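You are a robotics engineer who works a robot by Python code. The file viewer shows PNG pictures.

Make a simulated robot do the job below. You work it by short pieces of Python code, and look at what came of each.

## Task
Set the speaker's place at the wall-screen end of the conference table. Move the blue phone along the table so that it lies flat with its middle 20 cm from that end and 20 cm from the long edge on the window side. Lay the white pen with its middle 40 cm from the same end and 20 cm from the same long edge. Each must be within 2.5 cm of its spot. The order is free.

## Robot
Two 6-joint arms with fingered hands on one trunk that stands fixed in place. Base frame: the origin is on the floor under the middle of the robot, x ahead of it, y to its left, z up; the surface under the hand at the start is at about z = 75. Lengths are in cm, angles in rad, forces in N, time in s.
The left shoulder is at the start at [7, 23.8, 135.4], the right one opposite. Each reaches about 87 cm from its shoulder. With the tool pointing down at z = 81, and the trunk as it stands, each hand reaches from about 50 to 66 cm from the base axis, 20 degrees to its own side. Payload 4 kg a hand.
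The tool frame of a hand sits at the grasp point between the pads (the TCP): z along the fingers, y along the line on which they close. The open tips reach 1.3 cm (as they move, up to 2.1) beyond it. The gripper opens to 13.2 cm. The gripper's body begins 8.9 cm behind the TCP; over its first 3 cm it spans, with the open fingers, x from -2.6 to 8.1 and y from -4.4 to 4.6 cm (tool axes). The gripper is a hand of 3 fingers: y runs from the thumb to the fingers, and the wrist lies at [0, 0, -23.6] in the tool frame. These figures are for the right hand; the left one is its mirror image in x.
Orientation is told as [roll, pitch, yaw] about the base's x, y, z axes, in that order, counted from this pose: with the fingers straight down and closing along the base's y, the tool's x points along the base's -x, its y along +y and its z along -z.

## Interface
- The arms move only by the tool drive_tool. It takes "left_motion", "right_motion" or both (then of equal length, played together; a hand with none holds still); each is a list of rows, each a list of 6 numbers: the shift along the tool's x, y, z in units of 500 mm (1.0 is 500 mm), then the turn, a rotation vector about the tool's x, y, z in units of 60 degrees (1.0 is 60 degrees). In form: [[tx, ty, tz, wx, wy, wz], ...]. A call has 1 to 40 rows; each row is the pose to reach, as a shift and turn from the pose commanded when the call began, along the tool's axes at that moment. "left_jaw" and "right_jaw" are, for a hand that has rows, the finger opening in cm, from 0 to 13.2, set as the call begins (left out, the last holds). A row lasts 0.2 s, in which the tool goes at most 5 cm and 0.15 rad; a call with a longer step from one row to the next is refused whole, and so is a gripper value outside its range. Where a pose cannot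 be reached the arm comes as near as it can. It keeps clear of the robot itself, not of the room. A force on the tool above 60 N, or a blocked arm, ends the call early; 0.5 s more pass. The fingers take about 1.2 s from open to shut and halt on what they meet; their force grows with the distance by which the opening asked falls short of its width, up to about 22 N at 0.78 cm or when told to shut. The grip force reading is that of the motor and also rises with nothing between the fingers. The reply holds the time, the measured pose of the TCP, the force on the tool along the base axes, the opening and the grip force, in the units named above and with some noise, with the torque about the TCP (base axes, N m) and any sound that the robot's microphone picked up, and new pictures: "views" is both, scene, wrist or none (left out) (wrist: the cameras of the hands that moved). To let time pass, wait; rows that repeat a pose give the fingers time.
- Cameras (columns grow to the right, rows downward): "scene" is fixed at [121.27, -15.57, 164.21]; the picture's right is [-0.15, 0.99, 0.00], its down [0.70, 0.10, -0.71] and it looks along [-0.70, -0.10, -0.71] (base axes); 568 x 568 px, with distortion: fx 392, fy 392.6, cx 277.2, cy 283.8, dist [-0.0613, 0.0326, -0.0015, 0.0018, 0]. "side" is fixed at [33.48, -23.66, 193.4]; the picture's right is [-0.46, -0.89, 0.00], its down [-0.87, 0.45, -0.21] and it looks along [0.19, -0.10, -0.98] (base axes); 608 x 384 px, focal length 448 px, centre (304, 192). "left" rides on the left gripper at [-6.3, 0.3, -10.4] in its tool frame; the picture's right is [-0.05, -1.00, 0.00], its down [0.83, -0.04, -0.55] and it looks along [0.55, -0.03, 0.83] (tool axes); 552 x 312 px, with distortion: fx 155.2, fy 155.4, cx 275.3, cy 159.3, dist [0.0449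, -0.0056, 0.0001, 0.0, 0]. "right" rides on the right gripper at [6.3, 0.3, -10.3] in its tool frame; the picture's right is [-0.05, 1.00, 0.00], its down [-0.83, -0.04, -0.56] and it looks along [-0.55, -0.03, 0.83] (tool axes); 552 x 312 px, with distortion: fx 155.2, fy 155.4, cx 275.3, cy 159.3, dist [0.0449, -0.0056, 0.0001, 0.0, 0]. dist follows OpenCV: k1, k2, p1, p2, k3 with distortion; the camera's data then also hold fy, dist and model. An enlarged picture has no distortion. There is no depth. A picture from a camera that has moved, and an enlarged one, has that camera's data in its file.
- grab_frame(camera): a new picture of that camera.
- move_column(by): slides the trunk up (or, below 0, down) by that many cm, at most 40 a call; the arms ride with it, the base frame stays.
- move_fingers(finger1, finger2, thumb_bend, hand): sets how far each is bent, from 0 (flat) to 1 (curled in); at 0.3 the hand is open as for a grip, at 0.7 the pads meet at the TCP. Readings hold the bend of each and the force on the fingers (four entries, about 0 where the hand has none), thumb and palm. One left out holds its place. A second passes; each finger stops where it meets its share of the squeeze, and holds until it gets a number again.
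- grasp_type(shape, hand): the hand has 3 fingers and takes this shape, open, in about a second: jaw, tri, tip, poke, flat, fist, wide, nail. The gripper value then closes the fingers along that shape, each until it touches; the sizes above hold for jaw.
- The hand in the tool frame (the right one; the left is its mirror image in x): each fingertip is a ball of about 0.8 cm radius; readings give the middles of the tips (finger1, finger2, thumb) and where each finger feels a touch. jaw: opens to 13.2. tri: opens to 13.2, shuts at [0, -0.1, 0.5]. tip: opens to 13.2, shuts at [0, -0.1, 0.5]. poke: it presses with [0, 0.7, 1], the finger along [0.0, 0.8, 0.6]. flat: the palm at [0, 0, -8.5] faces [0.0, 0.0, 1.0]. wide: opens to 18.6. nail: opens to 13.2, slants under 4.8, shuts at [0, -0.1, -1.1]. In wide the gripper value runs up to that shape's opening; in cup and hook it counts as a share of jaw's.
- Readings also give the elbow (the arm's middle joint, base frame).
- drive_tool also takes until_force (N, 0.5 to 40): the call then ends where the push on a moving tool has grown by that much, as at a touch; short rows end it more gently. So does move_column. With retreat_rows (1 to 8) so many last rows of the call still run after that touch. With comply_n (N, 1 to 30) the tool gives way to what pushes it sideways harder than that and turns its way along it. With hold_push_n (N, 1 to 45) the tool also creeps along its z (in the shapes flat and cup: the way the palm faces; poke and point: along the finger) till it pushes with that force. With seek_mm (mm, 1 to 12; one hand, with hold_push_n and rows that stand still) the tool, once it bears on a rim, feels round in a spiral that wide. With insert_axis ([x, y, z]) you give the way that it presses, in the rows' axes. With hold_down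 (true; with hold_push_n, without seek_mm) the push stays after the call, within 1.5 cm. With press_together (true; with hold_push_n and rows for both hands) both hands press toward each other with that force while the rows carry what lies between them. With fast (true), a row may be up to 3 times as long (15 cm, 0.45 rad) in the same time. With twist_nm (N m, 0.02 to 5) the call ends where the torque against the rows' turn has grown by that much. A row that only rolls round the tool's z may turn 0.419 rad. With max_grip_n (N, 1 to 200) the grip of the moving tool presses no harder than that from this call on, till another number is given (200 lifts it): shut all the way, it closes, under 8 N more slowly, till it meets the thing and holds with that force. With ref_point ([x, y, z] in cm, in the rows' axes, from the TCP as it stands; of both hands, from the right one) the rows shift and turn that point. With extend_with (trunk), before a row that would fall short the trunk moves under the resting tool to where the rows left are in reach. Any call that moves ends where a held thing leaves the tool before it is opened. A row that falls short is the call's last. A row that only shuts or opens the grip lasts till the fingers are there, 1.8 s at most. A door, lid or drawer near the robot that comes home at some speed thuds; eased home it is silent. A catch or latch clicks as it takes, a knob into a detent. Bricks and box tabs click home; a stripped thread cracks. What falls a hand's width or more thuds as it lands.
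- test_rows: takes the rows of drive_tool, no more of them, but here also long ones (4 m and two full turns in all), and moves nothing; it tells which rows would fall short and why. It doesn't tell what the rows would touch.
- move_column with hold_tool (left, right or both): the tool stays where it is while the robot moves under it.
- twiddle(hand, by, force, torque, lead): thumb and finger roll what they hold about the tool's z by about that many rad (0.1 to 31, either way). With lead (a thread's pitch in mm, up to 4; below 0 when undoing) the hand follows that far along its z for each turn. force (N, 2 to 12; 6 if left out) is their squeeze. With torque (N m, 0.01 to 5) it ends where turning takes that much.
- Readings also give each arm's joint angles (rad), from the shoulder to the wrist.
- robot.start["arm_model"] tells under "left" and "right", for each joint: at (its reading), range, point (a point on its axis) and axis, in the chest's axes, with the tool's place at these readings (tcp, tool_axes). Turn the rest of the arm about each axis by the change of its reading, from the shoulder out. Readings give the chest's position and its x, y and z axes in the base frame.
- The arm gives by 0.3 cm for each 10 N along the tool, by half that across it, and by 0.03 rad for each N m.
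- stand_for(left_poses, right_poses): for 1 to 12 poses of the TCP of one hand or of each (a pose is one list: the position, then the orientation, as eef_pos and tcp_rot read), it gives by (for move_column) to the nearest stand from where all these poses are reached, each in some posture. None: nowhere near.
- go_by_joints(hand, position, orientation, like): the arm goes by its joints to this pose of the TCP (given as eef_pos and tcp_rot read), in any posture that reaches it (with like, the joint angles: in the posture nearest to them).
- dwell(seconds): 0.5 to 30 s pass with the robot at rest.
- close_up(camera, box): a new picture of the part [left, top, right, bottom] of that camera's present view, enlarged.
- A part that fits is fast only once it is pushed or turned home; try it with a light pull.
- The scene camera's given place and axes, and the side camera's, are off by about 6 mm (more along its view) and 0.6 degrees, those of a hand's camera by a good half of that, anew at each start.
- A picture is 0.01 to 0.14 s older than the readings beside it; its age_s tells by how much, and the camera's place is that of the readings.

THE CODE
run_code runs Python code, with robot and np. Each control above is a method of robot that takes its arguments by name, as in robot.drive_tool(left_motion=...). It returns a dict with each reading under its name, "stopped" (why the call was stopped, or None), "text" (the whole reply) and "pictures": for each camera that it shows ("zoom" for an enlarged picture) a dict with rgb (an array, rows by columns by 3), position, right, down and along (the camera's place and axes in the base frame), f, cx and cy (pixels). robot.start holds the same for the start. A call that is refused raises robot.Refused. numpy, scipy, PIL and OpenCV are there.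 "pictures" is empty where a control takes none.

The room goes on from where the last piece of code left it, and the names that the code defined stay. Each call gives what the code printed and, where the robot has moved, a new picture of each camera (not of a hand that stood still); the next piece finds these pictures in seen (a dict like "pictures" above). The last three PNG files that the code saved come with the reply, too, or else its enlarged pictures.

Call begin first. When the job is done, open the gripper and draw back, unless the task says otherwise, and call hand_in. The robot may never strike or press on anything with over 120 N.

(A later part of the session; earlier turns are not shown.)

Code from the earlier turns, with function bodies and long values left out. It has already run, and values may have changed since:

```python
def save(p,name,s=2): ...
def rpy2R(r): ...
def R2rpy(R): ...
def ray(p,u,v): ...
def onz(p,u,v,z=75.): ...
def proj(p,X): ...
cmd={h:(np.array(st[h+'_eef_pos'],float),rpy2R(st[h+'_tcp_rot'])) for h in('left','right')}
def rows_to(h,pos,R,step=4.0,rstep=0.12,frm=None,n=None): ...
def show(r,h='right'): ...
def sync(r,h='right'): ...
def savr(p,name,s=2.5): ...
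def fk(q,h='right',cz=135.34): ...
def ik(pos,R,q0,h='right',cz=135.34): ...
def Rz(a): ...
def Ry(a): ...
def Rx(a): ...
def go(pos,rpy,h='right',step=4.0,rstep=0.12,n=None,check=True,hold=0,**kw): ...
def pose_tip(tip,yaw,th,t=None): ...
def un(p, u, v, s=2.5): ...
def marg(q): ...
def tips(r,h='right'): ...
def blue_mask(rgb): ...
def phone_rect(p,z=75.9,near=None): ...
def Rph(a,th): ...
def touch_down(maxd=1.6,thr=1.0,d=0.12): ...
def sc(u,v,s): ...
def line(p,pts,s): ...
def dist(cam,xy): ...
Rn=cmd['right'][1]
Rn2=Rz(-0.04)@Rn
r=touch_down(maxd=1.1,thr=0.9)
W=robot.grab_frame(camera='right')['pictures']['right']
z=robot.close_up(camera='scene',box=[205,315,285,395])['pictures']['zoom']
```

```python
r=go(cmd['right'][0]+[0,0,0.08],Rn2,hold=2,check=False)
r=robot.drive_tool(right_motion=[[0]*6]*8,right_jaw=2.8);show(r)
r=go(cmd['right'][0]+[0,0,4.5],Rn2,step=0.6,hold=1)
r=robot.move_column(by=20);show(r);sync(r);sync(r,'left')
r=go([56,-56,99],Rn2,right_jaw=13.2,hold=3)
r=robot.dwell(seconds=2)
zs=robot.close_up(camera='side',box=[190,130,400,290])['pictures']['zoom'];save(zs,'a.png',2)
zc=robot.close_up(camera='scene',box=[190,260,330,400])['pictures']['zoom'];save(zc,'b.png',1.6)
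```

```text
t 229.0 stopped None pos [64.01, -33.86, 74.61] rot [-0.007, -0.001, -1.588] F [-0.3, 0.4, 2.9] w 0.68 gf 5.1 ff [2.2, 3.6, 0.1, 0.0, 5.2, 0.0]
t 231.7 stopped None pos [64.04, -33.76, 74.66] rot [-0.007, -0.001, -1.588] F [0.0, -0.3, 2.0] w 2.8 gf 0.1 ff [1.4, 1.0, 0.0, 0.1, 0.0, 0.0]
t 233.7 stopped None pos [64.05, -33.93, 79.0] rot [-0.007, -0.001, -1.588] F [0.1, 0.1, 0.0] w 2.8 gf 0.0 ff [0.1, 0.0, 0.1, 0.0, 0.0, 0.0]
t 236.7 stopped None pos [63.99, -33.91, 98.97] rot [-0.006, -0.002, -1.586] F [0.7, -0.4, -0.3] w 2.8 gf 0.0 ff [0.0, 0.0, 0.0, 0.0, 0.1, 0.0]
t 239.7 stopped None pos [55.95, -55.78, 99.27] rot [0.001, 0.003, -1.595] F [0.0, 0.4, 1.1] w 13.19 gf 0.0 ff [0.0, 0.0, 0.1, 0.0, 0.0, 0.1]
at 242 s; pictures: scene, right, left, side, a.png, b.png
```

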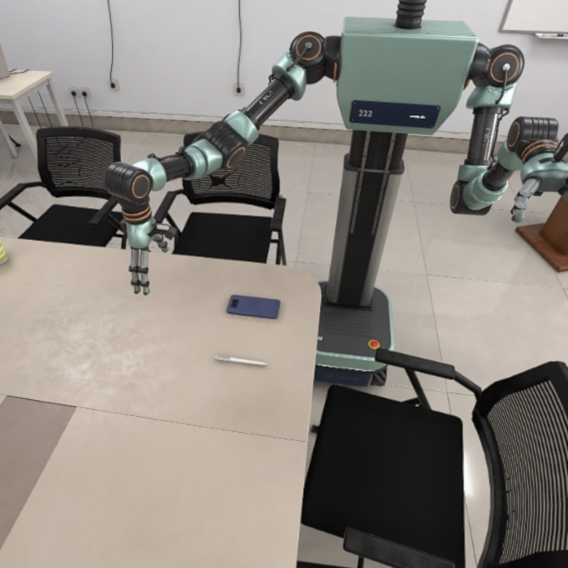

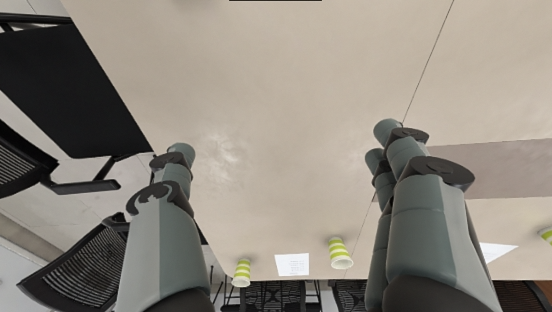

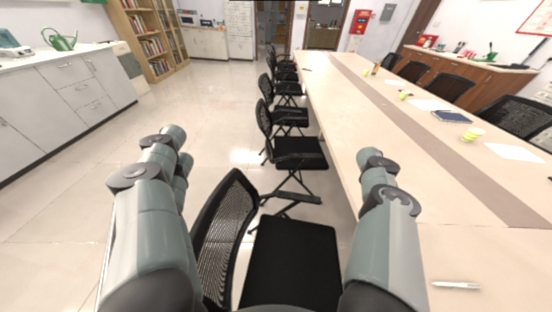

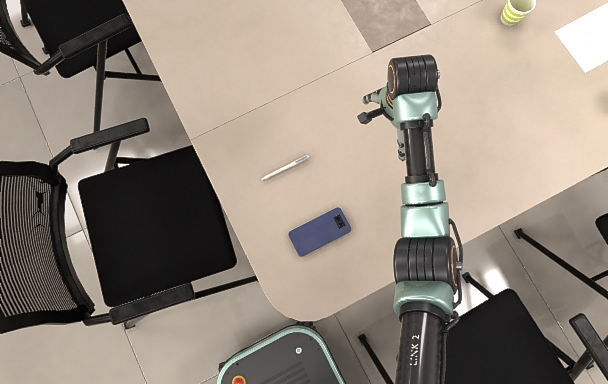

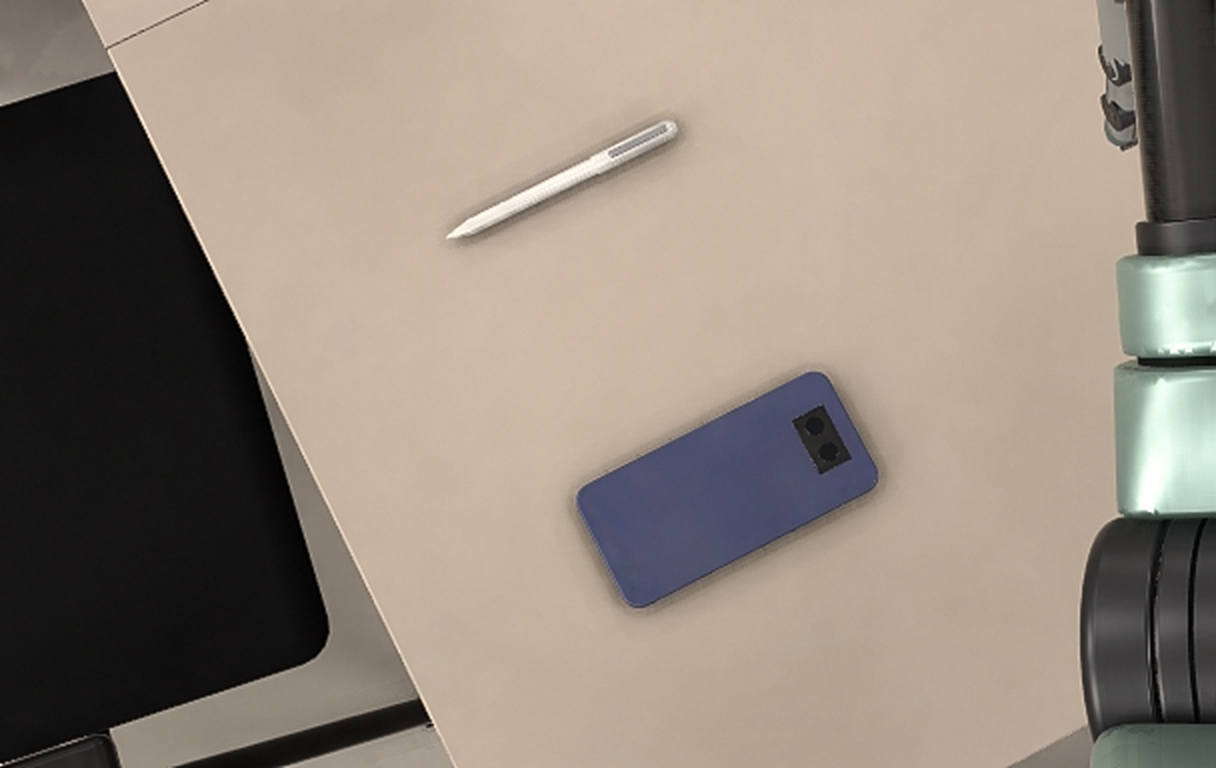

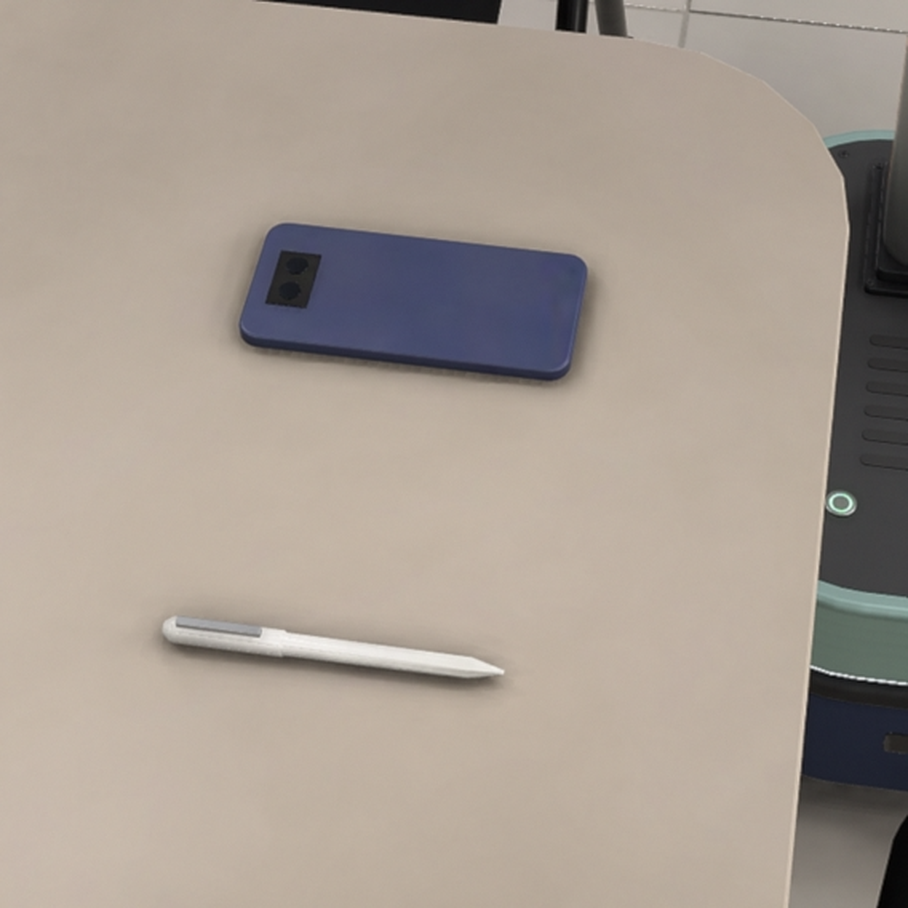

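```python
for cam,z,s,ends,zz in [('side',zs,2,[(447,238),(678,125)],75.8),('scene',zc,1.6,[(504,672),(163,629)],75.55)]:
    c=np.mean([onz(z,*sc(u,v,s),75.6) for u,v in ends],0)
    ph=phone_rect(z,z=zz,near=[44.5,-34])
    print(cam,'pen',dist(cam,c),'phone',dist(cam,ph))
```

```text
side pen [40.03 19.81] phone [20.31 19.98]
scene pen [39.75 19.75] phone [20.07 20.  ]
at 242 s; pictures: none, as the robot has not moved
```

Request:
hand_in()

```text
Handed in.
```

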